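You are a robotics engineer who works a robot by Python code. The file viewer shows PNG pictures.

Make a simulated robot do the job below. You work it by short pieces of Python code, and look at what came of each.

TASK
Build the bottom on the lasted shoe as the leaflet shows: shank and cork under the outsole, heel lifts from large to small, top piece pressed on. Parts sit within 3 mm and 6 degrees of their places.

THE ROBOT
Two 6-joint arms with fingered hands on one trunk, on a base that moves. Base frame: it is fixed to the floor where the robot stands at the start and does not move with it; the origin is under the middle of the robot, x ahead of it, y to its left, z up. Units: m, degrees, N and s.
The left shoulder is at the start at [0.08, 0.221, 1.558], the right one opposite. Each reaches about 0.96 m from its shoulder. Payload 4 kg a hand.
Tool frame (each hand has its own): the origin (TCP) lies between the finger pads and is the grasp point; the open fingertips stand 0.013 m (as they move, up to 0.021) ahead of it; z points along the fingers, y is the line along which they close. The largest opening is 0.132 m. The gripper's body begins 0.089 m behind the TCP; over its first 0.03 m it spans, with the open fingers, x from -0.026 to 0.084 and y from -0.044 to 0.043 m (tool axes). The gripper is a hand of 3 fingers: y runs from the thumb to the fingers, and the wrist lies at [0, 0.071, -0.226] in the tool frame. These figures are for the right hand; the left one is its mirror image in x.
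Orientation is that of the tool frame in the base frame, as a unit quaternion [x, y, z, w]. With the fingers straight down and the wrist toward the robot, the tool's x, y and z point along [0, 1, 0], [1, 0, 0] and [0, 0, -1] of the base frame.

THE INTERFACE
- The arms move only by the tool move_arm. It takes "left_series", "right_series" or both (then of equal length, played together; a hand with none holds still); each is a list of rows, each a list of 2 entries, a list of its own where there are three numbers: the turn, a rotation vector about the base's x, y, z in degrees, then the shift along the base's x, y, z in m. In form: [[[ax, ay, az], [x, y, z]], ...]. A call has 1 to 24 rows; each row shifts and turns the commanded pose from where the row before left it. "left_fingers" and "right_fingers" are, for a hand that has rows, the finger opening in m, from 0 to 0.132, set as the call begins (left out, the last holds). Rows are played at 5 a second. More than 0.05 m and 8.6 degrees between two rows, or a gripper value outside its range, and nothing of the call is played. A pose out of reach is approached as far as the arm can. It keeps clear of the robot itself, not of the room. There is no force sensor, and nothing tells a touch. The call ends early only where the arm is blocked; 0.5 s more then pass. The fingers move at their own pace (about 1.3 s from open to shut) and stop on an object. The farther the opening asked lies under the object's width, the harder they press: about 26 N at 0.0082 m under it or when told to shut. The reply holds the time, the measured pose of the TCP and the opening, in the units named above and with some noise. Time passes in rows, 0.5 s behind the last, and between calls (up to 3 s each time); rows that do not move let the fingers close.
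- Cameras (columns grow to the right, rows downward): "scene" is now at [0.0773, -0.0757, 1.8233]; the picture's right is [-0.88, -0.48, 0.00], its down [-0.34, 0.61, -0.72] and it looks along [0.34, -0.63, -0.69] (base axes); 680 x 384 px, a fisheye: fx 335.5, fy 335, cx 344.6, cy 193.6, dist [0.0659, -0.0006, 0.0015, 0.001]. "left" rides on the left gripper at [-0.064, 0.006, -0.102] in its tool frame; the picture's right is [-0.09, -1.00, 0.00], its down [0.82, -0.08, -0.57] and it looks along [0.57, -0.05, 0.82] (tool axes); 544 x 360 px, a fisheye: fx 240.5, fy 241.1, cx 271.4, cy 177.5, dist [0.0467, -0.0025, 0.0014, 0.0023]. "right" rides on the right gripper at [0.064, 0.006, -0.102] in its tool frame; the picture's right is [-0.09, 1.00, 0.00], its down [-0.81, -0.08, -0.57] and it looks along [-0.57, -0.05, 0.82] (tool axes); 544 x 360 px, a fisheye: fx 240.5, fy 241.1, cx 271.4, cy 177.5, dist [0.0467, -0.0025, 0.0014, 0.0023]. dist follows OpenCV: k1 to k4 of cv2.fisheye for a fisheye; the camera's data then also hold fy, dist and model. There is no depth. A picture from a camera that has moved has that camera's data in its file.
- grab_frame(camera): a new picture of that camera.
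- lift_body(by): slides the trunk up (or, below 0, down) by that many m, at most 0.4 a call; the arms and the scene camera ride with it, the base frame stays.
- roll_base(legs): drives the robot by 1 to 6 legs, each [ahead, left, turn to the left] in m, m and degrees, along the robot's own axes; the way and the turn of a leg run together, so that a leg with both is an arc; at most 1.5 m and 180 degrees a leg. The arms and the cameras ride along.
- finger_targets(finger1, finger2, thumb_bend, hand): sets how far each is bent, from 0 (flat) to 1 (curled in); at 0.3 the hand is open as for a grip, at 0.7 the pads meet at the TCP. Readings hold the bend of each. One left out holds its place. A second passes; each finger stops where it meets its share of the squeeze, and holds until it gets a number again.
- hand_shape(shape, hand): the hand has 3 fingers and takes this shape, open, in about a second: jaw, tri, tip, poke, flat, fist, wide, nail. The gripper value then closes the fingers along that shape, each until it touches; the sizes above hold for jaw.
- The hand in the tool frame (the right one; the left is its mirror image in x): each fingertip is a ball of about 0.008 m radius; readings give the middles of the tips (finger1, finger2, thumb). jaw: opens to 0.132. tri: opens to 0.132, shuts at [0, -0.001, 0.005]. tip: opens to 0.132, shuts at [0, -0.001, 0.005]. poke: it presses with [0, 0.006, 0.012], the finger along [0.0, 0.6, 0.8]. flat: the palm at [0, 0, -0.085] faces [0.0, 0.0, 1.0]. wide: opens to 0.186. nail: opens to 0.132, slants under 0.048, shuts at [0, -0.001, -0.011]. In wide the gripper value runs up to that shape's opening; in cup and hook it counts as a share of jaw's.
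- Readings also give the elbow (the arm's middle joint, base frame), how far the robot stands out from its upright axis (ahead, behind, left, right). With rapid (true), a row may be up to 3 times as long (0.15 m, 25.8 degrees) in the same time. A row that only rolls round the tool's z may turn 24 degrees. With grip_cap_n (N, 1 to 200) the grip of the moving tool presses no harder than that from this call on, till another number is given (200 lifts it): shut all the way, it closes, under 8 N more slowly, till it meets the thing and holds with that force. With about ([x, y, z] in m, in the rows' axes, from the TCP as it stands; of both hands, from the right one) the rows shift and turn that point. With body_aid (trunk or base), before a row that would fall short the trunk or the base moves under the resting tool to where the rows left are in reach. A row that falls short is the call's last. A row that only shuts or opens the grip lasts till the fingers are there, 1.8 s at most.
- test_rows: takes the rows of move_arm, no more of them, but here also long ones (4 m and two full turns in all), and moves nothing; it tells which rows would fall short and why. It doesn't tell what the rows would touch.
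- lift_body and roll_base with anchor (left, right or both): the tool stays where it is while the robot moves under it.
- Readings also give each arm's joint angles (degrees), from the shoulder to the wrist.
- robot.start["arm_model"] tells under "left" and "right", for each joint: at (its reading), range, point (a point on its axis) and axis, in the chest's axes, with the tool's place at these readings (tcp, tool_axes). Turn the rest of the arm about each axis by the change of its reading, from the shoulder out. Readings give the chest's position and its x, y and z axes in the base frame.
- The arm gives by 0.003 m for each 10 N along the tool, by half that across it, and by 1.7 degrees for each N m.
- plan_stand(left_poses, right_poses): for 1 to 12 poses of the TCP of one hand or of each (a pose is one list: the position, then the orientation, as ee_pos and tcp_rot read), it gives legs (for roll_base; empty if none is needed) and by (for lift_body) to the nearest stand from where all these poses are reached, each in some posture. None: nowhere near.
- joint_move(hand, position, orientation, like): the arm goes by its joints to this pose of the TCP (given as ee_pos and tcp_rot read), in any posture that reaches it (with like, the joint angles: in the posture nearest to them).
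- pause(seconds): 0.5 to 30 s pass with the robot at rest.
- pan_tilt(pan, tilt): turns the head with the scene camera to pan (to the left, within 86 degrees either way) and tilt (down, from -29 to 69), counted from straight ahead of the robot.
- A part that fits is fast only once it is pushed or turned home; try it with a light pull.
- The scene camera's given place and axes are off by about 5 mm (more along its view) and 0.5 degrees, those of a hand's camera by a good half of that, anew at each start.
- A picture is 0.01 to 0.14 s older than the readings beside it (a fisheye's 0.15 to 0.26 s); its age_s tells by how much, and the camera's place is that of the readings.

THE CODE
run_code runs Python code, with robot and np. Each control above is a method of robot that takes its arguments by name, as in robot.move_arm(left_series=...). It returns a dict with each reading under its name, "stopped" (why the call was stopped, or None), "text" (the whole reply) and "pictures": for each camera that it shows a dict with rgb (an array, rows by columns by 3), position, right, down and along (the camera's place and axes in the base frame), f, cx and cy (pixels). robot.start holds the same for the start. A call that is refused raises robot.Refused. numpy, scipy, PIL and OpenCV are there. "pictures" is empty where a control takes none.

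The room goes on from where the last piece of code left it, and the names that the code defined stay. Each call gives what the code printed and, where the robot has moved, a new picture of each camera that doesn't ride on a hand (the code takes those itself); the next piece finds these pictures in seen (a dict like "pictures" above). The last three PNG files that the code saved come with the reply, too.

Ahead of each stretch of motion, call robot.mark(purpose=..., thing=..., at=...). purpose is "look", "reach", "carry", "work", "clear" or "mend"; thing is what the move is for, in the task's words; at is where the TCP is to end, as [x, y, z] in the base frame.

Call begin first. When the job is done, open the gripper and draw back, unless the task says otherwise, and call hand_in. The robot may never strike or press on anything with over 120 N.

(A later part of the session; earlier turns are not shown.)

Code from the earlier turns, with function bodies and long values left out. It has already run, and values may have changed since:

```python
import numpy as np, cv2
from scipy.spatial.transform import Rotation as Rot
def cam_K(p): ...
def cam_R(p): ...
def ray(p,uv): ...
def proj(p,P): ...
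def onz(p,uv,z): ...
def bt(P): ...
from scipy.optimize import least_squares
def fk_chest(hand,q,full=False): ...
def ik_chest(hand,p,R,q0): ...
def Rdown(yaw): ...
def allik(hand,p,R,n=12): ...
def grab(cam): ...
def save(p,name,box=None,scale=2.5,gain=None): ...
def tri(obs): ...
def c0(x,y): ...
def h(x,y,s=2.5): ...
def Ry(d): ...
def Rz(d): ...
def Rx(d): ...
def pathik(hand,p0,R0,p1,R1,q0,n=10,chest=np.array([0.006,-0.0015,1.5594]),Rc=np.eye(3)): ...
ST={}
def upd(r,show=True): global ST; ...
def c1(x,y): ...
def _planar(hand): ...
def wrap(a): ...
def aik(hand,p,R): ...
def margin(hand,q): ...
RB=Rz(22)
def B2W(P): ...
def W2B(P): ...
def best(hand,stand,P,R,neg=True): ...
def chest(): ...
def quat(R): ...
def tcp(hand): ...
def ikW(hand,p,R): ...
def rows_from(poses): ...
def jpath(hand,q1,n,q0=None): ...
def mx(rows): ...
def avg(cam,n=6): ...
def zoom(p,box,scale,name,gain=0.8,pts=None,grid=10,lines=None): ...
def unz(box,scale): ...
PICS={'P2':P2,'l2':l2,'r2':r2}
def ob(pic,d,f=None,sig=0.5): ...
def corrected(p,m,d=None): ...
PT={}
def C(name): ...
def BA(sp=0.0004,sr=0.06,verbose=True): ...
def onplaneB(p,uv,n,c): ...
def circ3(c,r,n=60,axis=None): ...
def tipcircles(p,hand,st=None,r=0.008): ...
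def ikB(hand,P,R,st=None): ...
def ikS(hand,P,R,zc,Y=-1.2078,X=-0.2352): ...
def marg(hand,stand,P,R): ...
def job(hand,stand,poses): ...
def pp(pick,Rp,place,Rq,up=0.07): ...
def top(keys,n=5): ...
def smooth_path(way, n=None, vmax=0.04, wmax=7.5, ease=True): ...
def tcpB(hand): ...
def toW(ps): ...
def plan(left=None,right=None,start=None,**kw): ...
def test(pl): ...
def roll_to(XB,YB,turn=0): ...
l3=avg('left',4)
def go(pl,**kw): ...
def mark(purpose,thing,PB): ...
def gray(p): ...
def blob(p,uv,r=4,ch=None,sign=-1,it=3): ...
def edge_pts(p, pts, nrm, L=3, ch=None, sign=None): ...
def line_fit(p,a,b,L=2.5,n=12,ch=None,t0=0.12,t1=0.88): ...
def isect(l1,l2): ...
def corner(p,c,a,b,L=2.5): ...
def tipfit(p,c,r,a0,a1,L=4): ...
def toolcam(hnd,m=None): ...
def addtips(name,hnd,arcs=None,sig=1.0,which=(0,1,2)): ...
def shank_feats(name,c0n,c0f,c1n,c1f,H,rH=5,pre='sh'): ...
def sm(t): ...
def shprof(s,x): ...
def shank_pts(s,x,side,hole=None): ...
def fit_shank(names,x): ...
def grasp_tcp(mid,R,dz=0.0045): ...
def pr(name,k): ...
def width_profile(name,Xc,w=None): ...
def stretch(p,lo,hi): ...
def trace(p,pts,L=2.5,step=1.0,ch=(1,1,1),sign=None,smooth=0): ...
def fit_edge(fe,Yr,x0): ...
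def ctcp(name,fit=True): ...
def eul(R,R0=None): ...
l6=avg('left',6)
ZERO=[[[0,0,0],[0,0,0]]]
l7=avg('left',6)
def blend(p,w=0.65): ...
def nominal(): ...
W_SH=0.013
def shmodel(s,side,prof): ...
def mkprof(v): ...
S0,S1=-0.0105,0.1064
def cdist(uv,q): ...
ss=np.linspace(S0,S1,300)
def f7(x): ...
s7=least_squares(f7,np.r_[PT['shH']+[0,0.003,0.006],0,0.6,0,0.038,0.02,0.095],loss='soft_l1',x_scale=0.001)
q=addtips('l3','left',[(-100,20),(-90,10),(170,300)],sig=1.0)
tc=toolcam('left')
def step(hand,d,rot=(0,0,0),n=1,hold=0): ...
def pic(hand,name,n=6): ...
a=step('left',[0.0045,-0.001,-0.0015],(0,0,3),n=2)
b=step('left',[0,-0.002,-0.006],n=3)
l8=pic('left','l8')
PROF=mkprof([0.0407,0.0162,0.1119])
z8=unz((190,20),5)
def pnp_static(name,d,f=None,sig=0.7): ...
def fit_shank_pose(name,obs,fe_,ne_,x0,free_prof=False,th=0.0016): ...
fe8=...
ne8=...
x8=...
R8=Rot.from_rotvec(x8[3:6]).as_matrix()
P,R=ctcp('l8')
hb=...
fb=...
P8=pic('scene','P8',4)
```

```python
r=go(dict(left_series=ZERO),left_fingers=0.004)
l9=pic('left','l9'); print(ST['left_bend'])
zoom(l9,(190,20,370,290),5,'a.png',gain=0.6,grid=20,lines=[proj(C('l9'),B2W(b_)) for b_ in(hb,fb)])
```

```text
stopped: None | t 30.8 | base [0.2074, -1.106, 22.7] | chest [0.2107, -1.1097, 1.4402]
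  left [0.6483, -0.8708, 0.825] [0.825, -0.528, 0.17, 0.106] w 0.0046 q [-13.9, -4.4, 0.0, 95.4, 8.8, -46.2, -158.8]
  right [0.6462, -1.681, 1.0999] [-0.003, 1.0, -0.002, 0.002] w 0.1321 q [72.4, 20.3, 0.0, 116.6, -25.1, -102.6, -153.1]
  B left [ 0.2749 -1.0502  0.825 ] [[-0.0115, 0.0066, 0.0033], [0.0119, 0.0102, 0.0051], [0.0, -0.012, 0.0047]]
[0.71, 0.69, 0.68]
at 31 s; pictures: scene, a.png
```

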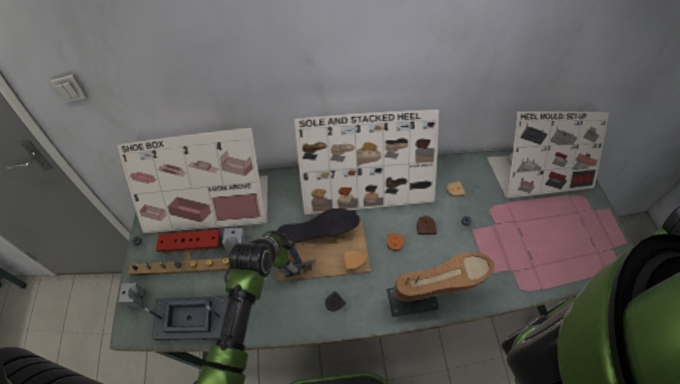

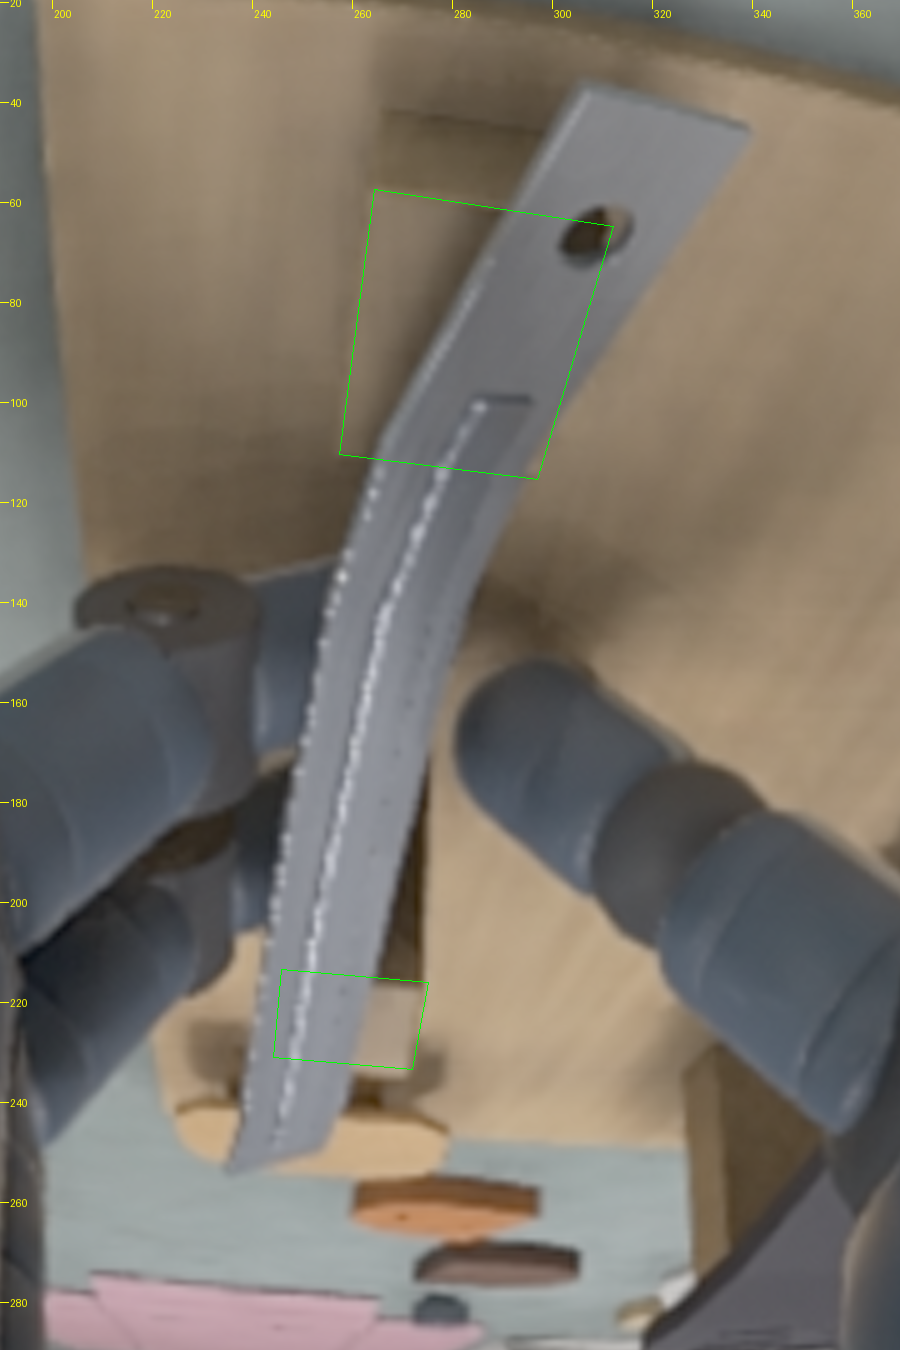

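```python
r=go(step('left',[0.001,0,0]),left_fingers=0.016)
l10=pic('left','l10'); print(ST['left_bend'])
zoom(l10,(190,20,370,290),5,'a.png',gain=0.6,grid=20,lines=[proj(C('l10'),B2W(b_)) for b_ in(hb,fb)])
```

```text
stopped: None | t 31.5 | base [0.2074, -1.106, 22.7] | chest [0.2108, -1.1098, 1.4402]
  left [0.65, -0.8715, 0.8252] [0.825, -0.528, 0.17, 0.106] w 0.0178 q [-13.8, -4.2, 0.0, 95.4, 8.9, -46.5, -158.9]
  right [0.6462, -1.6809, 1.0998] [-0.003, 1.0, -0.002, 0.002] w 0.1321 q [72.4, 20.3, 0.0, 116.6, -25.1, -102.6, -153.1]
  B left [ 0.2762 -1.0515  0.8252] [[-0.0125, 0.0192, 0.0055], [0.0119, 0.0158, 0.0048], [-0.0001, -0.0169, 0.0043]]
[0.64, 0.65, 0.65]
at 32 s; pictures: scene, a.png
```

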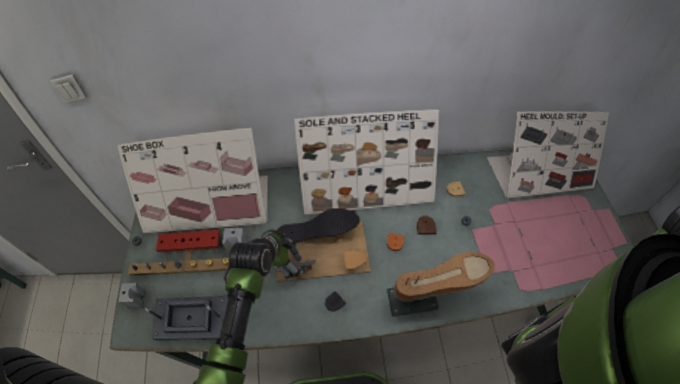

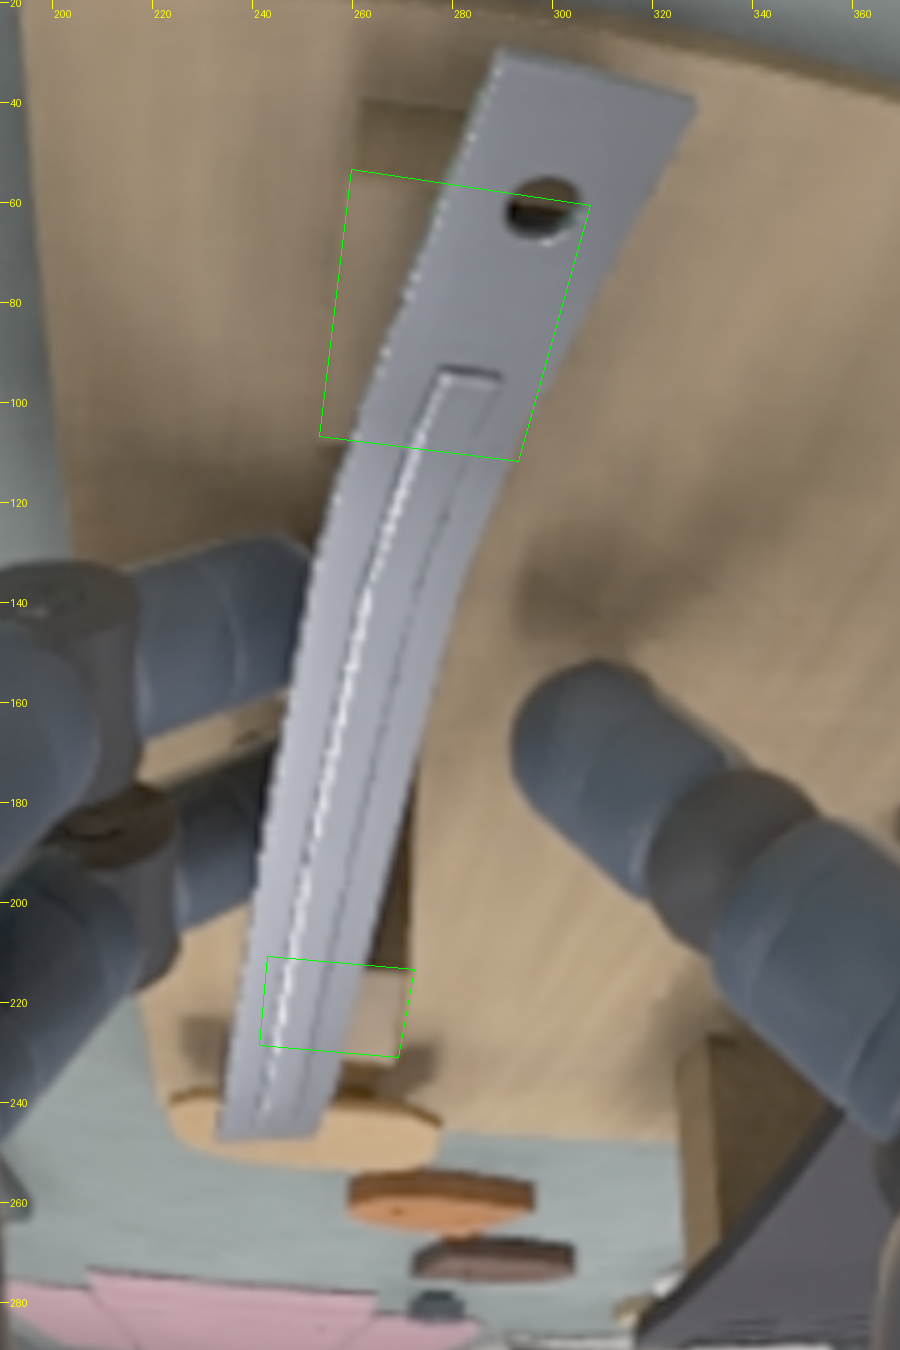

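```python
r=go(step('left',[0,0,0],hold=0),left_fingers=0.036)
l11=pic('left','l11')
zoom(l11,(190,10,370,290),5,'a.png',gain=0.6,grid=20,lines=[proj(C('l11'),B2W(b_)) for b_ in(hb,fb)])
```

```text
stopped: None | t 32.9 | base [0.2073, -1.106, 22.7] | chest [0.2102, -1.1098, 1.4398]
  left [0.6494, -0.8726, 0.8264] [0.826, -0.527, 0.169, 0.11] w 0.0388 q [-13.8, -4.1, 0.0, 95.4, 9.0, -46.9, -158.9]
  right [0.6458, -1.6811, 1.1] [-0.003, 1.0, -0.002, 0.002] w 0.1321 q [72.4, 20.3, 0.0, 116.6, -25.1, -102.6, -153.1]
  B left [ 0.2752 -1.0523  0.8264] [[-0.0123, 0.0321, 0.0066], [0.0125, 0.0261, 0.0047], [-0.0004, -0.0271, 0.0041]]
at 33 s; pictures: scene, a.png
```

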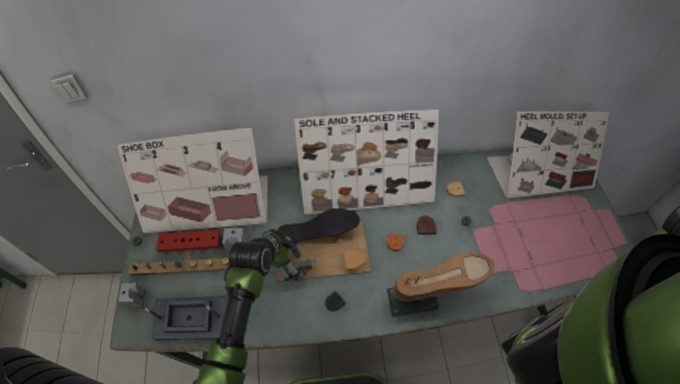

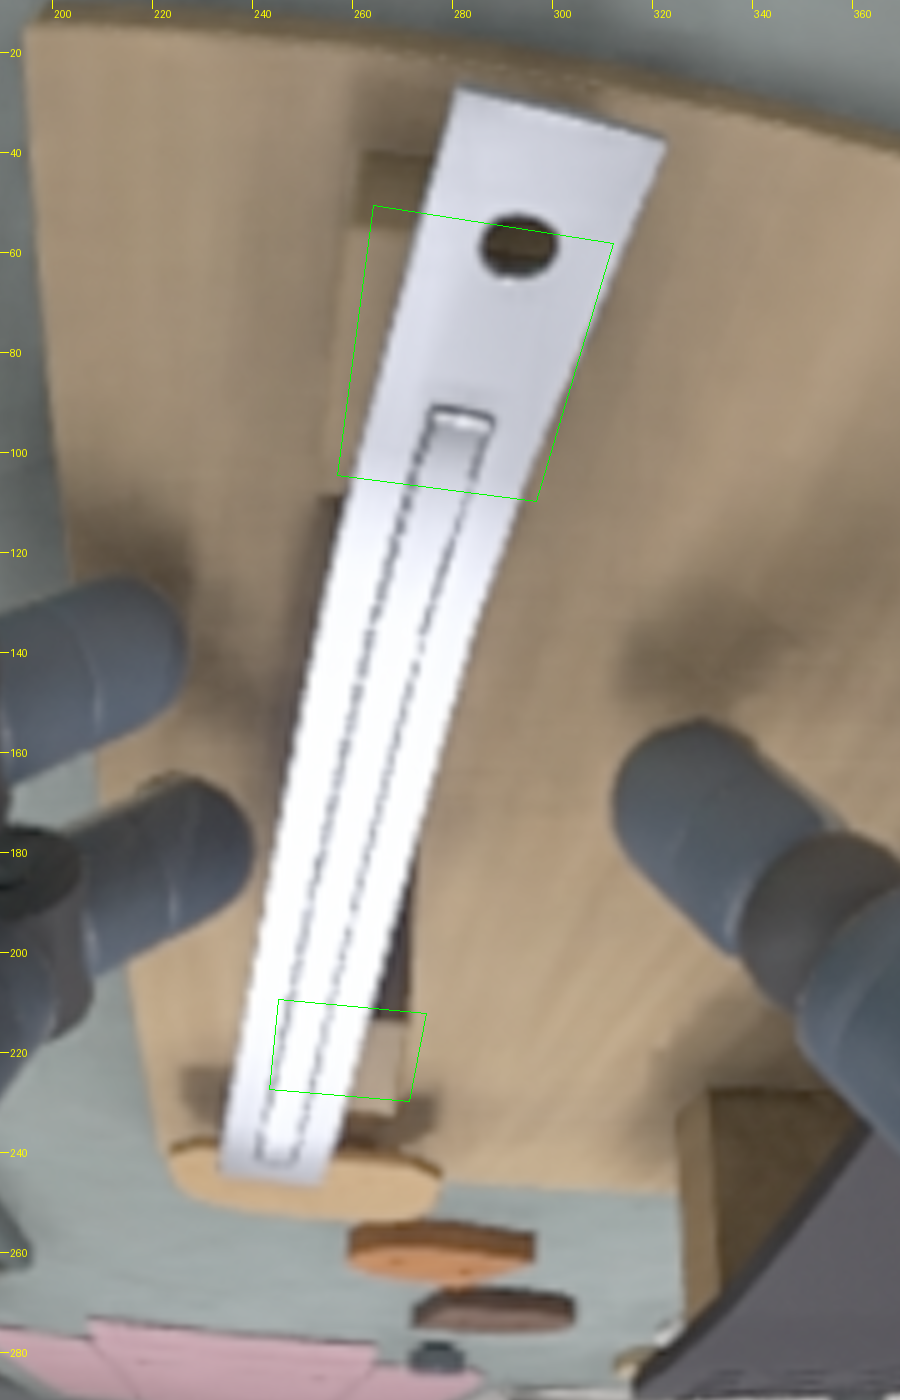

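```python
z11=unz((190,10),5)
def shank_from(name,f,H,c0n,c0f,c1n,c1f,fe_,ne_,x0,th):
    p=PICS[name]
    fq=trace(p,[f(*a) for a in fe_],L=2.5,ch=None,smooth=1); nq=trace(p,[f(*a) for a in ne_],L=2.5,ch=None,smooth=1)
    return fit_shank_pose(name,[((0,0),f(*H),0.4),((S0,-1),f(*c0n),0.7),((S0,1),f(*c0f),0.7),((S1,-1),f(*c1n),0.7),((S1,1),f(*c1f),0.7)],fq,nq,x0,th=th)
x10=shank_from('l10',z8,(543,211),(503,55),(697,105),(219,1138),(318,1135),[(680,140),(600,300),(520,460),(460,600),(420,750),(380,900),(345,1040),(325,1110)],[(485,80),(430,230),(375,380),(325,530),(288,700),(260,860),(238,1000),(222,1110)],x8,0.0016)
x11=shank_from('l11',z11,(519,246),(457,88),(667,142),(220,1172),(322,1184),[(655,175),(590,335),(525,495),(465,660),(420,820),(382,970),(345,1100),(330,1160)],[(447,125),(400,300),(355,470),(312,650),(275,830),(248,990),(226,1140)],x10,0.0)
def clearance(name,x,shift=0):
    R=Rot.from_rotvec(x[3:6]).as_matrix(); P,Rt=ctcp(name); o=W2B(C(name)['position']); out=[]
    M=np.vstack([shmodel(ss,sd,PROF)-[0,0,dz] for sd in np.linspace(-1,1,15) for dz in(0,0.0016)])@R.T+x[:3]
    for t in PICS[name]['st']['left_fingertips']:
        c=P+Rt@np.array(t); c=c+shift*(c-o)/np.linalg.norm(c-o); out.append(np.linalg.norm(M-c,axis=1).min())
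    return np.round(np.array(out)*1000,1)
for nm,x in(('l7',s7.x),('l8',x8),('l10',x10)):
    print(nm,[ (sh,clearance(nm,x,sh).tolist()) for sh in(0,0.003,0.005,0.007)])
for nm in('l6','l7','l8','l9','l10','l11'):
    p=PICS[nm]; P,Rt=ctcp(nm); print(nm,p['spread'],P,[(P+Rt@np.array(t))[2].round(4) for t in p['st']['left_fingertips']])
zoom(l11,(150,100,370,230),7,'a.png',gain=0.6,lines=[proj(toolcam('left'),circ3(np.array(t),0.008,axis=np.array(t)-toolcam('left')['position'])) for t in l11['st']['left_fingertips']])
```

```text
[ 0.2749 -0.9947  0.819 ] [ 3.3643 10.0929 -9.0009] rms 0.19 sd [0.0001 0.0003 0.0005] [0.3144 0.4903 0.1546]
[ 0.2716 -0.9946  0.8201] [ 3.5992 -0.1188 -4.5305] rms 0.14 sd [0.0001 0.0003 0.0004] [0.2975 0.4876 0.1361]
l7 [(0, [3.8, 4.1, 6.0]), (0.003, [5.9, 6.2, 7.3]), (0.005, [7.3, 7.8, 8.4]), (0.007, [8.8, 9.3, 9.5])]
l8 [(0, [4.9, 5.6, 5.3]), (0.003, [7.0, 8.1, 7.4]), (0.005, [8.6, 9.8, 8.9]), (0.007, [10.3, 11.5, 10.5])]
l10 [(0, [10.1, 7.6, 19.6]), (0.003, [12.5, 10.0, 21.0]), (0.005, [14.1, 11.6, 22.0]), (0.007, [15.7, 13.2, 23.2])]
l6 [0. 0. 0.] [ 0.2696 -1.0476  0.8303] [np.float64(0.8203), np.float64(0.8292), np.float64(0.827)]
l7 [0. 0. 0.] [ 0.2696 -1.0476  0.8303] [np.float64(0.8228), np.float64(0.8318), np.float64(0.8291)]
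l8 [0. 0. 0.] [ 0.2739 -1.0509  0.824 ] [np.float64(0.8151), np.float64(0.8242), np.float64(0.8214)]
l9 [0. 0. 0.] [ 0.2746 -1.0502  0.8245] [np.float64(0.8169), np.float64(0.8245), np.float64(0.8202)]
l10 [0. 0. 0.] [ 0.2764 -1.051   0.8255] [np.float64(0.8155), np.float64(0.8257), np.float64(0.8216)]
l11 [0. 0. 0.] [ 0.2751 -1.052   0.826 ] [np.float64(0.8152), np.float64(0.8267), np.float64(0.8219)]
at 33 s; pictures: a.png
```

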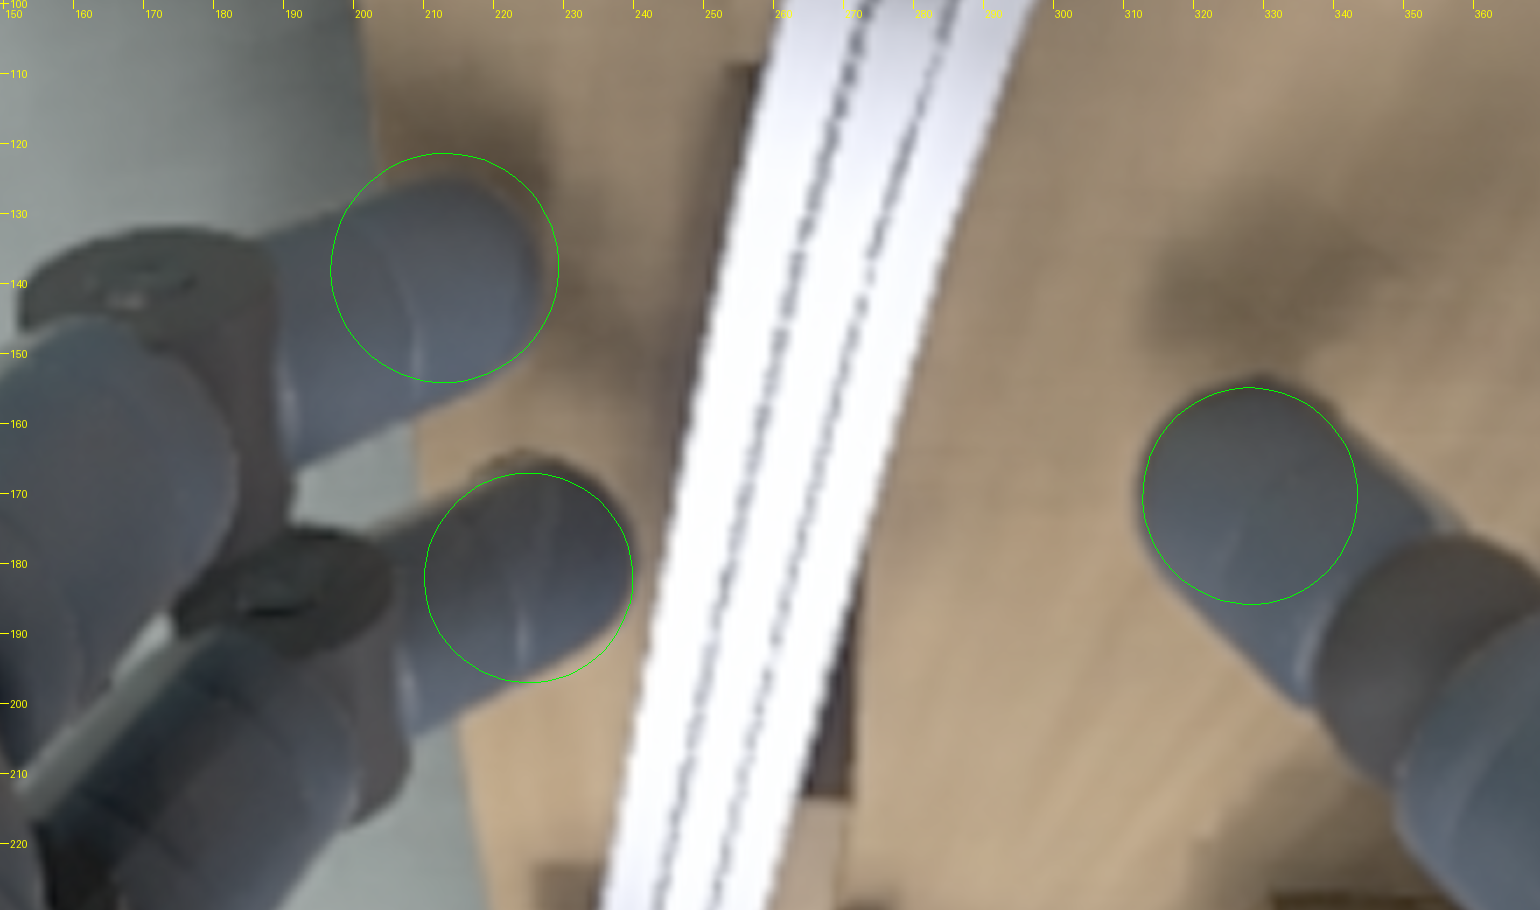

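```python
R11=Rot.from_rotvec(x11[3:6]).as_matrix()
def shW(s,x=None,side=0,dz=0):
    x=x11 if x is None else x; return (shmodel(s,side,PROF)+[0,0,dz])@Rot.from_rotvec(x[3:6]).as_matrix().T+x[:3]
a_,m_,b_=shW([0.0435,0.0545,0.0655]); ex=(b_-a_)/np.linalg.norm(b_-a_); ey=-R11[:,0]; ey=ey-ex*(ex@ey); ey/=np.linalg.norm(ey)
Rn=np.array([ex,ey,np.cross(ex,ey)]).T; print(Rn,eul(Rn),a_,m_,b_)
midN=(a_+b_+2*m_)/4
hoverN=midN-0.042*Rn[:,2]
mark('mend','shank',hoverN)
P,R=ctcp('l11')
pl=plan(left=[(P-0.02*R[:,2]+[-0.003,0,0],R),(hoverN,Rn)],start={'left':(P-[0,0,0.003],R)},vmax=0.02); test(pl)
r=go(pl)
r=upd(robot.hand_shape(shape='nail',hand='left')); print(ST['left_fingertips'],ST['left_bend'])
r=go(dict(left_series=ZERO),left_fingers=0.026); print(ST['left_bend'])
l12=pic('left','l12')
def tipl(p): tc=toolcam(p['cam']); return [proj(tc,circ3(np.array(t),0.008,axis=np.array(t)-tc['position'])) for t in p['st'][p['cam']+'_fingertips']]
zoom(l12,(130,20,420,290),5,'a.png',gain=0.6,grid=20,lines=tipl(l12)+[proj(C('l12'),B2W(shW(ss,side=sd))) for sd in(-1,1)])
```

```text
[[-0.073  -0.9969 -0.0303]
 [-0.9227  0.079  -0.3773]
 [ 0.3785  0.0004 -0.9256]] [-22.23   0.9   -4.47] [ 0.2681 -1.0382  0.8234] [ 0.2672 -1.0495  0.8277] [ 0.2663 -1.0608  0.8327]
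left rows 3 max [6.221 0.016] min margin 1.1 end q [ -10.   -4.    0.  102.   16.  -56. -171.]
every row is in reach
left fingertips at the last pose, as now bent (base frame): [[0.602, -0.859, 0.855], [0.615, -0.878, 0.865], [0.662, -0.851, 0.861]]
stopped: None | t 34.1 | base [0.2074, -1.106, 22.7] | chest [0.2101, -1.1079, 1.4409]
  left [0.6363, -0.8575, 0.8641] [0.791, -0.581, 0.155, 0.112] w 0.0363 q [-10.2, -4.7, 0.0, 102.8, 16.3, -55.7, -170.9]
  right [0.6465, -1.6808, 1.0999] [-0.003, 1.0, -0.002, 0.002] w 0.1321 q [72.4, 20.3, 0.0, 116.6, -25.1, -102.6, -153.1]
  B left [ 0.2687 -1.0334  0.8641] [[-0.0121, 0.0256, 0.0066], [0.0125, 0.0261, 0.0047], [-0.0004, -0.0271, 0.0041]]
stopped: None | t 35.0 | base [0.2074, -1.106, 22.7] | chest [0.2098, -1.108, 1.4409]
  left [0.6358, -0.8574, 0.8642] [0.791, -0.581, 0.156, 0.11] w 0.1308 q [-10.2, -4.7, 0.0, 102.8, 16.3, -55.7, -171.0]
  right [0.6462, -1.6809, 1.0999] [-0.003, 1.0, -0.002, 0.002] w 0.1321 q [72.4, 20.3, 0.0, 116.6, -25.1, -102.6, -153.1]
[[-0.0121, 0.0731, 0.0058], [0.0121, 0.0721, 0.0052], [0.0001, -0.073, 0.0052]] [0.31, 0.31, 0.31]
stopped: None | t 38.2 | base [0.2074, -1.106, 22.7] | chest [0.2099, -1.108, 1.4409]
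  left [0.6359, -0.8572, 0.8636] [0.79, -0.582, 0.156, 0.111] w 0.0265 q [-10.1, -4.7, 0.0, 102.7, 16.4, -55.6, -171.1]
  right [0.6463, -1.6809, 1.0999] [-0.003, 1.0, -0.002, 0.002] w 0.1321 q [72.4, 20.3, 0.0, 116.6, -25.1, -102.6, -153.1]
  B left [ 0.2685 -1.033   0.8636] [[-0.0118, 0.0202, -0.0106], [0.0119, 0.0222, -0.0112], [-0.0002, -0.0218, -0.0128]]
[0.67, 0.67, 0.48]
at 38 s; pictures: scene, a.png
```

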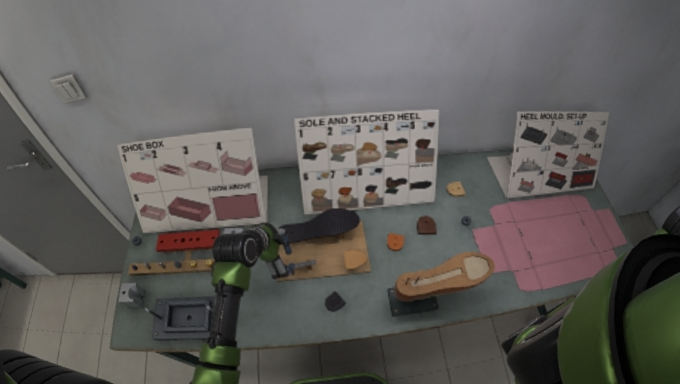

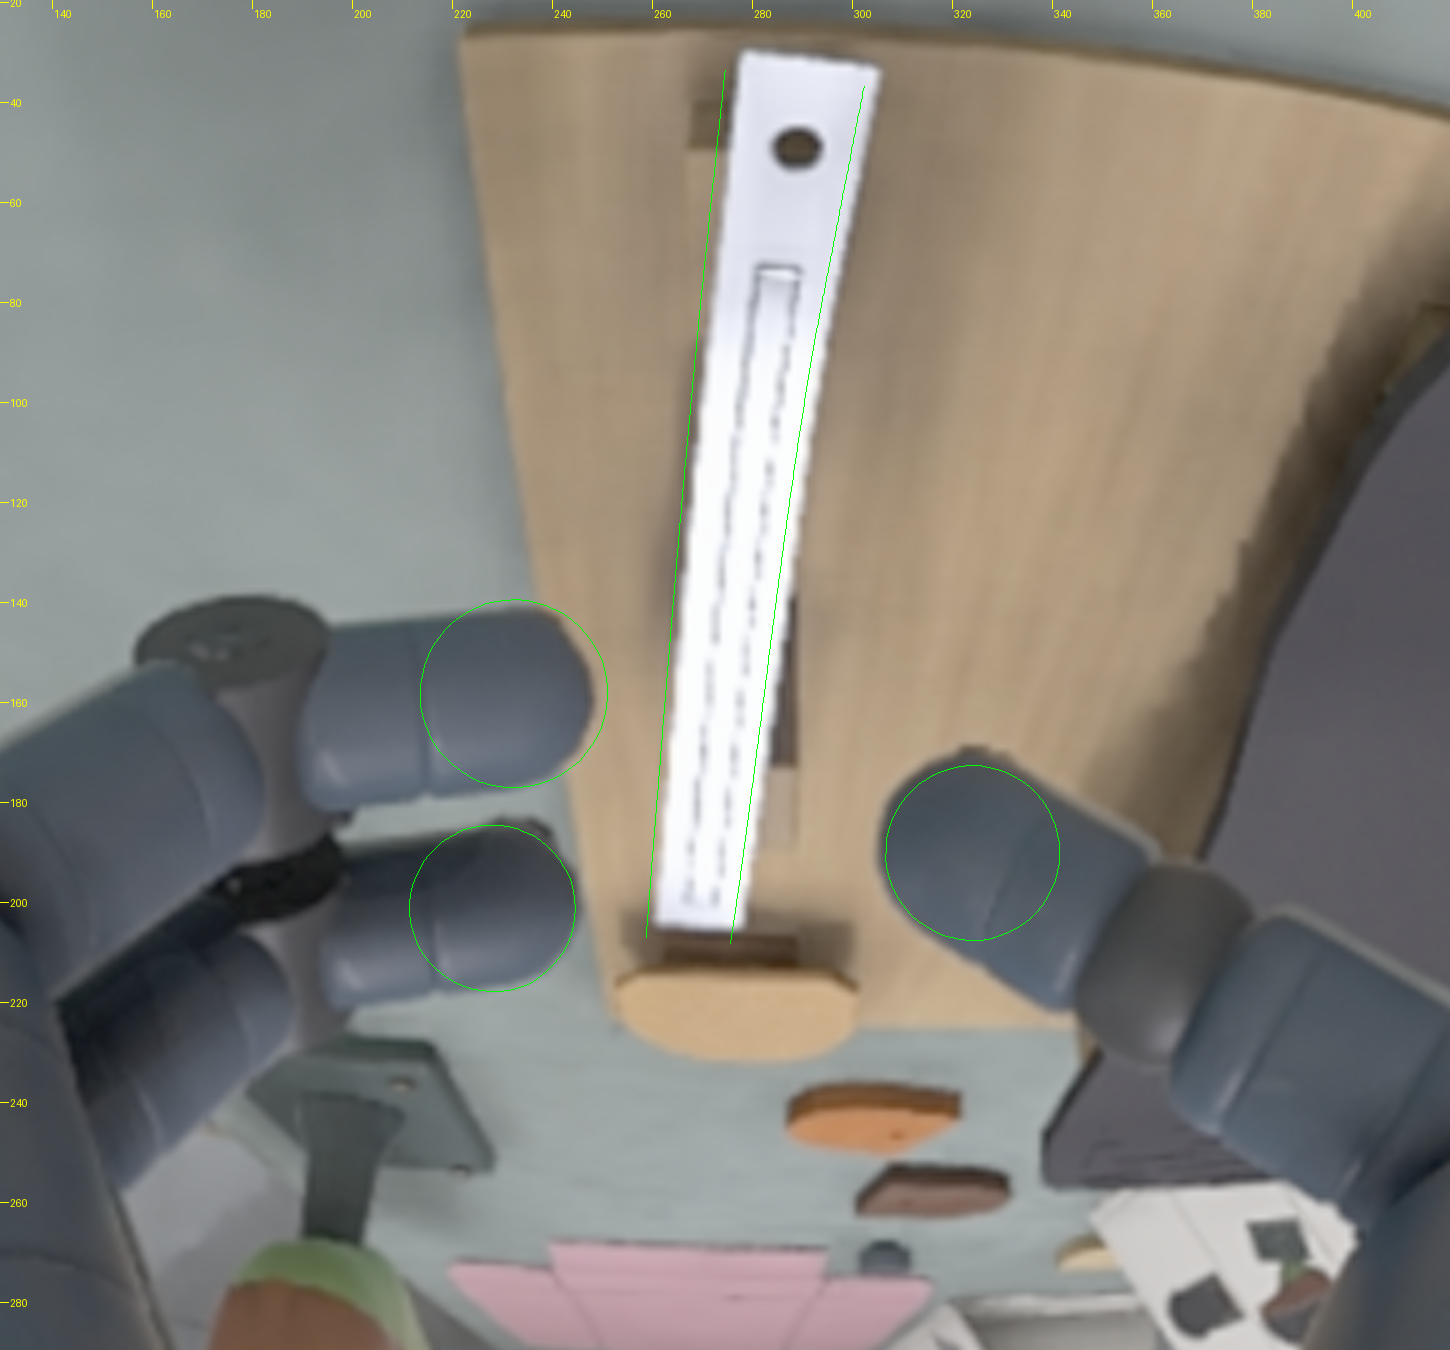

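```python
z12=unz((130,20),5)
def shank_auto(name,x0,th=0.0,L=4):
    p=PICS[name]; x=x0.copy()
    for it in range(3):
        R=Rot.from_rotvec(x[3:6]).as_matrix(); T=lambda M:proj(C(name),B2W(M@R.T+x[:3]))
        H=blob(p,T(shmodel(0,0,PROF))[0],r=np.linalg.norm(np.diff(T(np.array([[0,0,0],[0.0042,0,0]])),axis=0)))
        data=[]
        def add(Mf,Mi,Lk):
            uv=T(Mf); nr=T(Mi)-uv; d=np.gradient(uv,axis=0); d/=np.linalg.norm(d,axis=1)[:,None]; n2=np.c_[-d[:,1],d[:,0]]; n2*=np.sign((n2*nr).sum(1))[:,None]
            q,st=edge_pts(p,uv,n2,Lk,ch=(-0.3,0,1.3),sign=1); ok=st>0.35*np.percentile(st,75); data.append((Mf[ok],q[ok],n2[ok]))
        s=np.linspace(-0.008,0.103,50); Lk=L if it==0 else 2
        for sd in(-1,1): add(shmodel(s,sd,PROF),shmodel(s,0,PROF),Lk)
        for se,di in((S0,0.002),(S1,-0.002)):
            w=np.linspace(-0.7,0.7,8); add(np.vstack([shmodel(se,a,PROF) for a in w]),np.vstack([shmodel(se+di,a,PROF) for a in w]),Lk)
        def f(v):
            R=Rot.from_rotvec(v[3:6]).as_matrix(); T=lambda M:proj(C(name),B2W(M@R.T+v[:3]))
            return np.r_[np.concatenate([((T(M)-q)*n).sum(1)-v[6] for M,q,n in data])/0.6,(T(shmodel(0,0,PROF))[0]-H)/0.25,v[6]/0.3,(v[3:6]-x0[3:6])/np.radians([1.5,3,5])]
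        s_=least_squares(f,np.r_[x[:6],0],loss='soft_l1',x_scale=0.001); x=s_.x[:6]
    print(name,x[:3],np.degrees(x[3:]),'bias',s_.x[6].round(2),'rms',np.std(s_.fun).round(2)); return x
def intool(name,PB): P,R=ctcp(name); return (np.atleast_2d(PB)-P)@R
for nm,x0 in(('l6',np.r_[PT['shH'],0,0,0]),('l5',np.r_[PT['shH'],0,0,0]),('l11',x11)): shank_auto(nm,x0)
x12=shank_auto('l12',x11+[0.0015,0.002,0,0,0,0])
print(intool('l12',shW([0.0435,0.0545,0.0655],x12)))
zoom(l12,(130,20,420,290),5,'a.png',gain=0.6,grid=20,lines=tipl(l12)+[proj(C('l12'),B2W(shW(ss,x12,side=sd))) for sd in(-1,1)])
```

```text
l6 [ 0.2699 -1.0048  0.815 ] [-0.6751 -0.0277  0.0057] bias 0.3 rms 0.37
l5 [ 0.2698 -1.0042  0.8157] [-0.5571  0.0985  0.0423] bias 0.27 rms 0.33
l11 [ 0.2717 -0.9953  0.8192] [ 3.1897  0.0449 -4.6742] bias 0.2 rms 0.46
l12 [ 0.2731 -0.9938  0.8172] [ 3.1601 -0.235  -4.6103] bias 0.17 rms 0.39
[[-0.0125 -0.0013  0.0411]
 [-0.0004 -0.0013  0.0413]
 [ 0.012  -0.0013  0.0409]]
at 38 s; pictures: a.png
```

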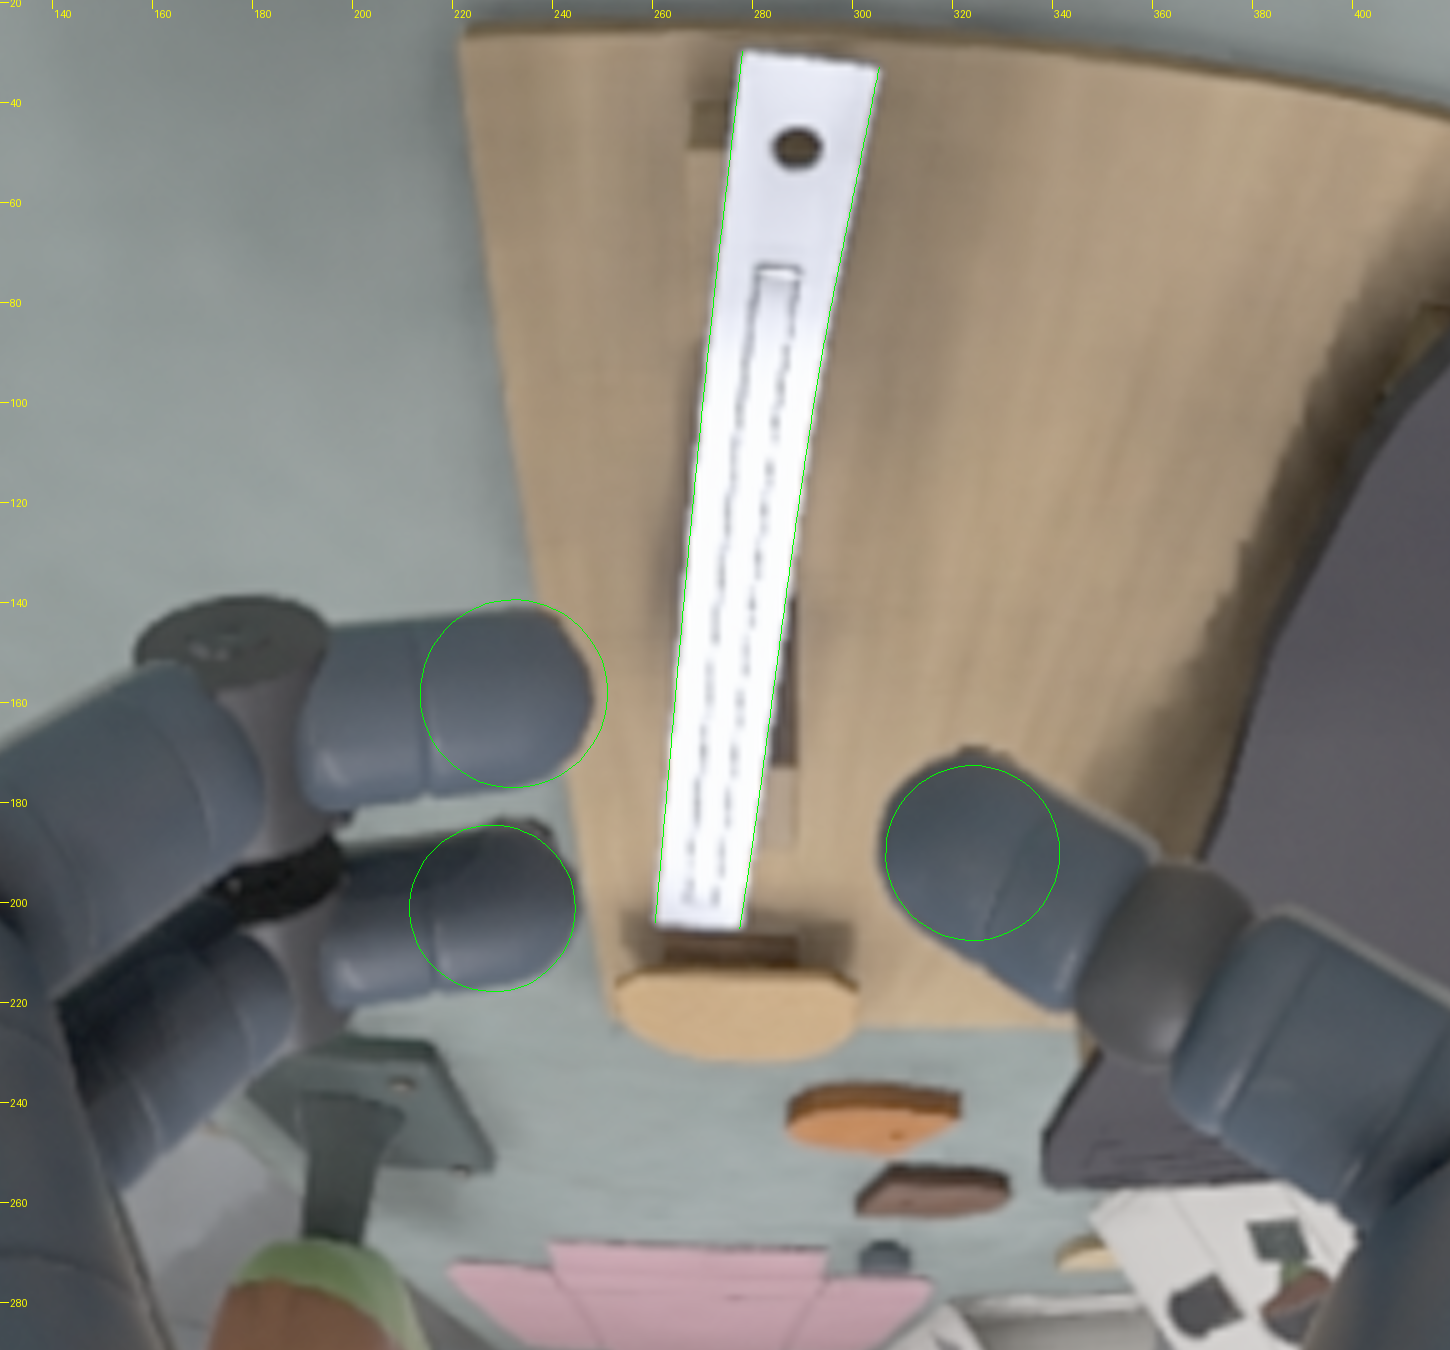

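```python
def shank_data(name,x,Lk=2):
    p=PICS[name]; R=Rot.from_rotvec(x[3:6]).as_matrix(); T=lambda M:proj(C(name),B2W(M@R.T+x[:3])); data=[]
    H=blob(p,T(shmodel(0,0,PROF))[0],r=np.linalg.norm(np.diff(T(np.array([[0,0,0],[0.0042,0,0]])),axis=0)))
    def add(S,A,S2,A2):
        M=np.c_[A*W_SH/2,-S,PROF(S)]; Mi=np.c_[A2*W_SH/2,-S2,PROF(S2)]
        uv=T(M); nr=T(Mi)-uv; d=np.gradient(uv,axis=0); d/=np.linalg.norm(d,axis=1)[:,None]; n2=np.c_[-d[:,1],d[:,0]]; n2*=np.sign((n2*nr).sum(1))[:,None]
        q,st=edge_pts(p,uv,n2,Lk,ch=(-0.3,0,1.3),sign=1); ok=st>0.35*np.percentile(st,75); data.append(((S[ok]-S0)/(S1-S0),A[ok],q[ok],n2[ok]))
    s=np.linspace(-0.008,0.103,50)
    for sd in(-1,1): add(s,s*0+sd,s,s*0)
    w=np.linspace(-0.7,0.7,8)
    for se,di in((S0,0.002),(S1,-0.002)): add(w*0+se,w,w*0+se+di,w)
    return H,data
names=['l2','l3','l4','l5','l6']; xx=np.r_[PT['shH'],0,0,0]; DD={nm:shank_data(nm,xx) for nm in names}
def fm(v):
    hole=v[:3]; W,s0,s1=v[3:6]; prof=mkprof(v[6:9]); res=[(v[6:9]-[0.0407,0.0162,0.1119])/[0.002,0.002,0.005]]
    for j,nm in enumerate(names):
        H,data=DD[nm]; dp=v[10+3*j:13+3*j]; T=lambda M:proj(C(nm),B2W(M+hole+dp)); res+=[dp/0.0004,(T(np.zeros((1,3)))[0]-H)/0.2]
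        for u,A,q,n in data:
            S=s0+u*(s1-s0); res.append((((T(np.c_[A*W/2,-S,prof(S)])-q)*n).sum(1)-v[9])/0.6)
    return np.concatenate(res)
sol=least_squares(fm,np.r_[PT['shH'],0.013,S0,S1,0.0407,0.0162,0.1119,0,np.zeros(15)],loss='soft_l1',x_scale=0.001); v=sol.x; print(v[:10],np.sqrt(np.diag(np.linalg.inv(sol.jac.T@sol.jac)))[:10],v[10:])
W_SH,S0,S1=v[3:6]; PROF=mkprof(v[6:9].copy()); ss=np.linspace(S0,S1,300)
for nm,x0 in(('l6',np.r_[PT['shH'],0,0,0]),('l5',np.r_[PT['shH'],0,0,0]),('l11',x11)): shank_auto(nm,x0)
x12=shank_auto('l12',x12); print(intool('l12',shW([0.0435,0.0545,0.0655],x12)))
```

```text
[ 0.2698 -1.0037  0.8161  0.0131 -0.0102  0.1057  0.0409  0.0149  0.1101  0.1105] [0.0002 0.0005 0.0009 0.0002 0.0001 0.0005 0.0014 0.0015 0.0039 0.0722] [ 0.      0.0003 -0.0001 -0.0001 -0.0003  0.0001  0.      0.0001  0.     -0.      0.0001  0.0002  0.     -0.0003 -0.0003]
l6 [ 0.2698 -1.0041  0.8156] [-0.0937 -0.1164  0.0223] bias 0.12 rms 0.32
l5 [ 0.2697 -1.0035  0.8164] [0.0631 0.1465 0.0161] bias 0.12 rms 0.27
l11 [ 0.2717 -0.9949  0.8194] [ 3.6268 -0.0979 -4.6882] bias 0.03 rms 0.3
l12 [ 0.2731 -0.9935  0.8172] [ 3.4114 -0.2304 -4.6529] bias 0.08 rms 0.3
[[-0.0125 -0.0013  0.0404]
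 [-0.0003 -0.0013  0.0404]
 [ 0.0122 -0.0013  0.0398]]
at 38 s; pictures: none, as the robot has not moved
```

```python
P,R=ctcp('l12'); tgt=P+R@np.array([0,-0.0013,0.0462]); print(tgt)
mark('reach','shank',tgt)
r=go(plan(left=[(tgt,R)],start={'left':(P,R)},vmax=0.015))
l13=pic('left','l13'); x13=shank_auto('l13',x12); print(intool('l13',shW([0.0435,0.0545,0.0655],x13)))
zoom(l13,(130,10,420,290),5,'a.png',gain=0.6,grid=20,lines=tipl(l13)+[proj(C('l13'),B2W(shW(ss,x13,side=sd))) for sd in(-1,1)])
```

```text
[ 0.2685 -1.0508  0.8208]
left rows 4 max [0.    0.015] min margin 1.0 end q [ -13.   -3.    0.   93.   16.  -47. -170.]
stopped: None | t 39.6 | base [0.2074, -1.106, 22.7] | chest [0.2099, -1.108, 1.4409]
  left [0.6427, -0.8735, 0.8228] [0.79, -0.582, 0.156, 0.111] w 0.0264 q [-12.9, -4.0, 0.0, 95.0, 15.6, -48.1, -170.2]
  right [0.6462, -1.6809, 1.0999] [-0.003, 1.0, -0.002, 0.002] w 0.1321 q [72.4, 20.3, 0.0, 116.7, -25.1, -102.6, -153.1]
  B left [ 0.2687 -1.0507  0.8228] [[-0.0118, 0.0202, -0.0106], [0.0119, 0.0222, -0.0112], [-0.0002, -0.0218, -0.0128]]
l13 [ 0.2729 -0.9931  0.8186] [ 3.7525 -0.3895 -4.608 ] bias 0.02 rms 0.29
[[-0.0126 -0.     -0.0052]
 [-0.0004 -0.     -0.0051]
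 [ 0.0121 -0.0001 -0.0056]]
at 40 s; pictures: scene, a.png
```

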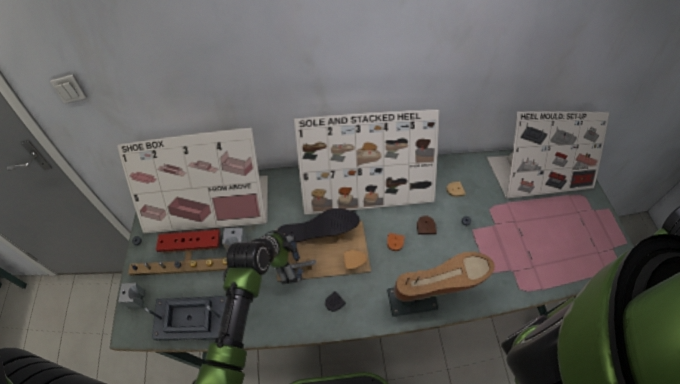

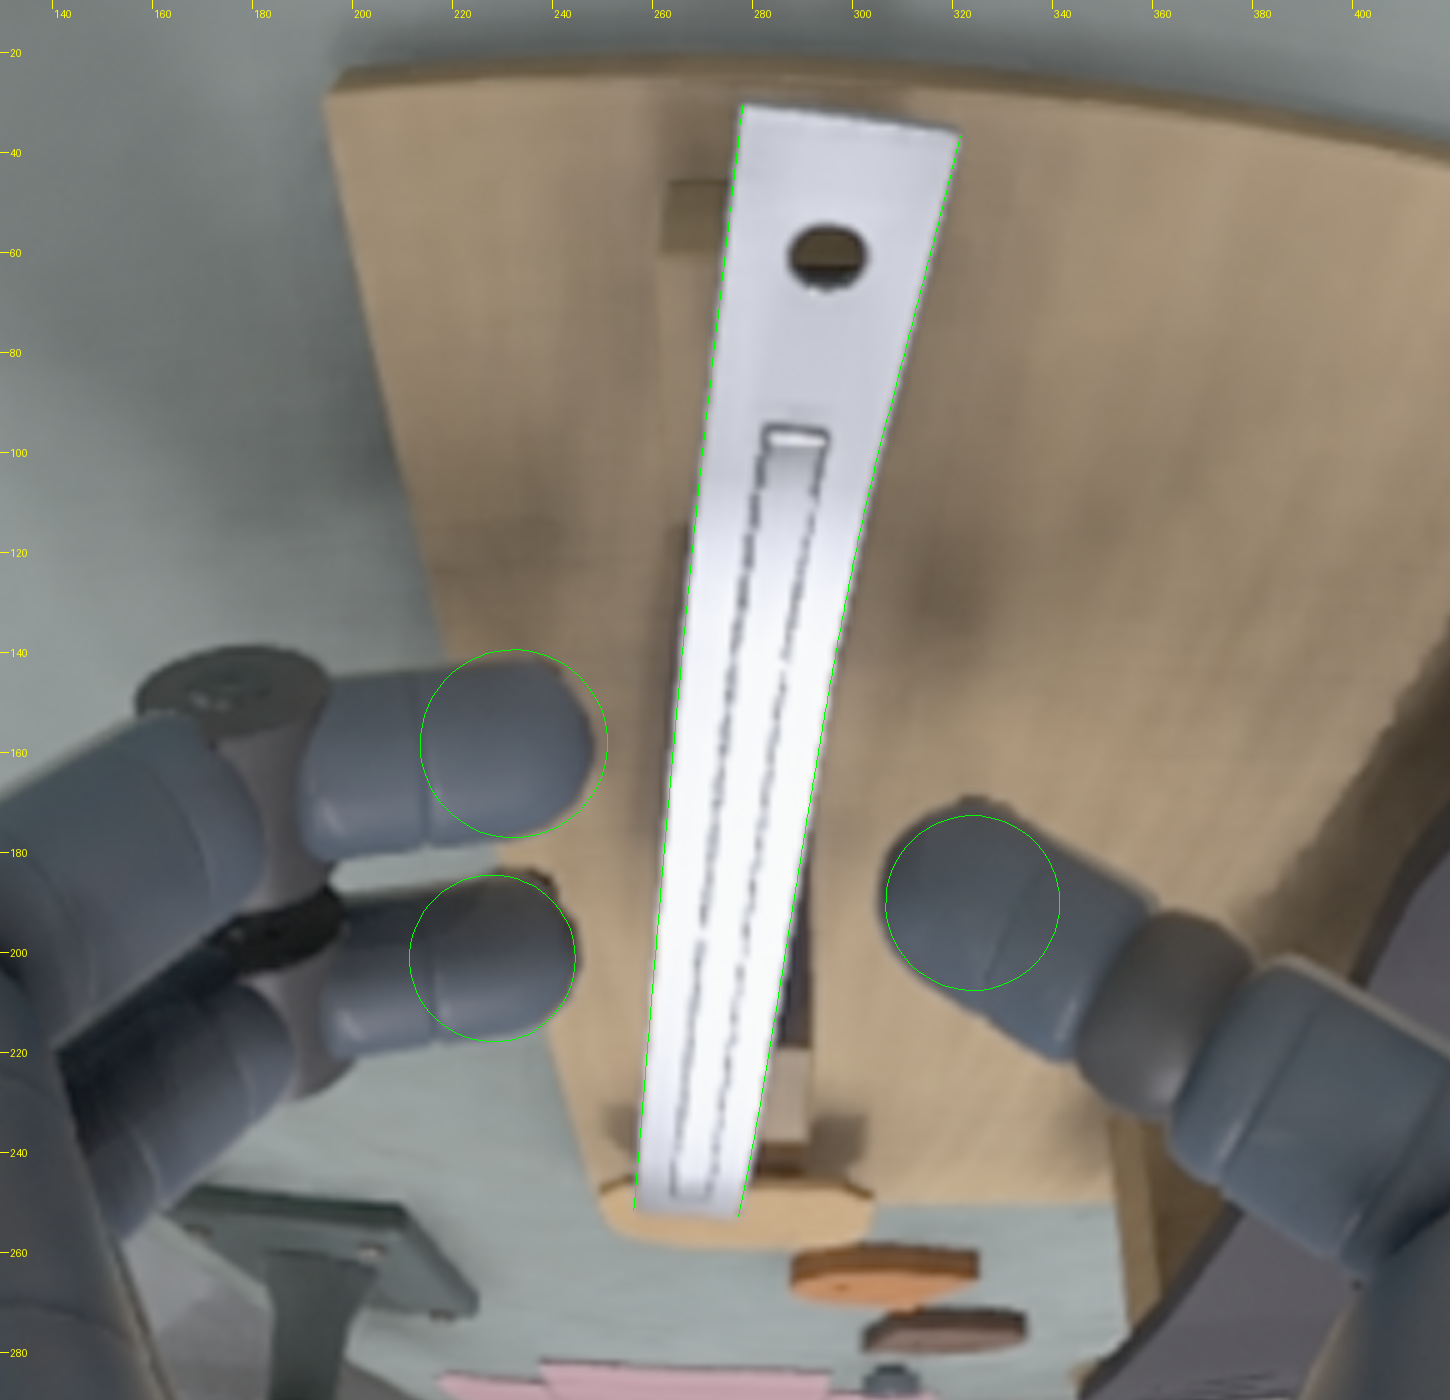

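```python
r=go(dict(left_series=ZERO),left_fingers=0.0,grip_cap_n=5); print(ST['left_bend'])
l14=pic('left','l14')
zoom(l14,(130,10,420,290),5,'a.png',gain=0.6,grid=20,lines=tipl(l14)+[proj(C('l13'),B2W(shW(ss,x13,side=sd))) for sd in(-1,1)])
```

```text
stopped: None | t 41.2 | base [0.2073, -1.106, 22.7] | chest [0.2106, -1.1099, 1.4406]
  left [0.6422, -0.8741, 0.8235] [0.791, -0.582, 0.157, 0.11] w 0.0079 q [-12.9, -4.0, 0.0, 95.2, 15.5, -48.2, -170.1]
  right [0.6461, -1.6809, 1.0998] [-0.003, 1.0, -0.001, 0.002] w 0.1321 q [72.4, 20.3, 0.0, 116.6, -25.1, -102.5, -153.1]
  B left [ 0.268  -1.051   0.8235] [[-0.0124, 0.0113, -0.012], [0.0123, 0.0116, -0.0121], [0.0, -0.0095, -0.0135]]
[0.73, 0.73, 0.56]
at 41 s; pictures: scene, a.png
```

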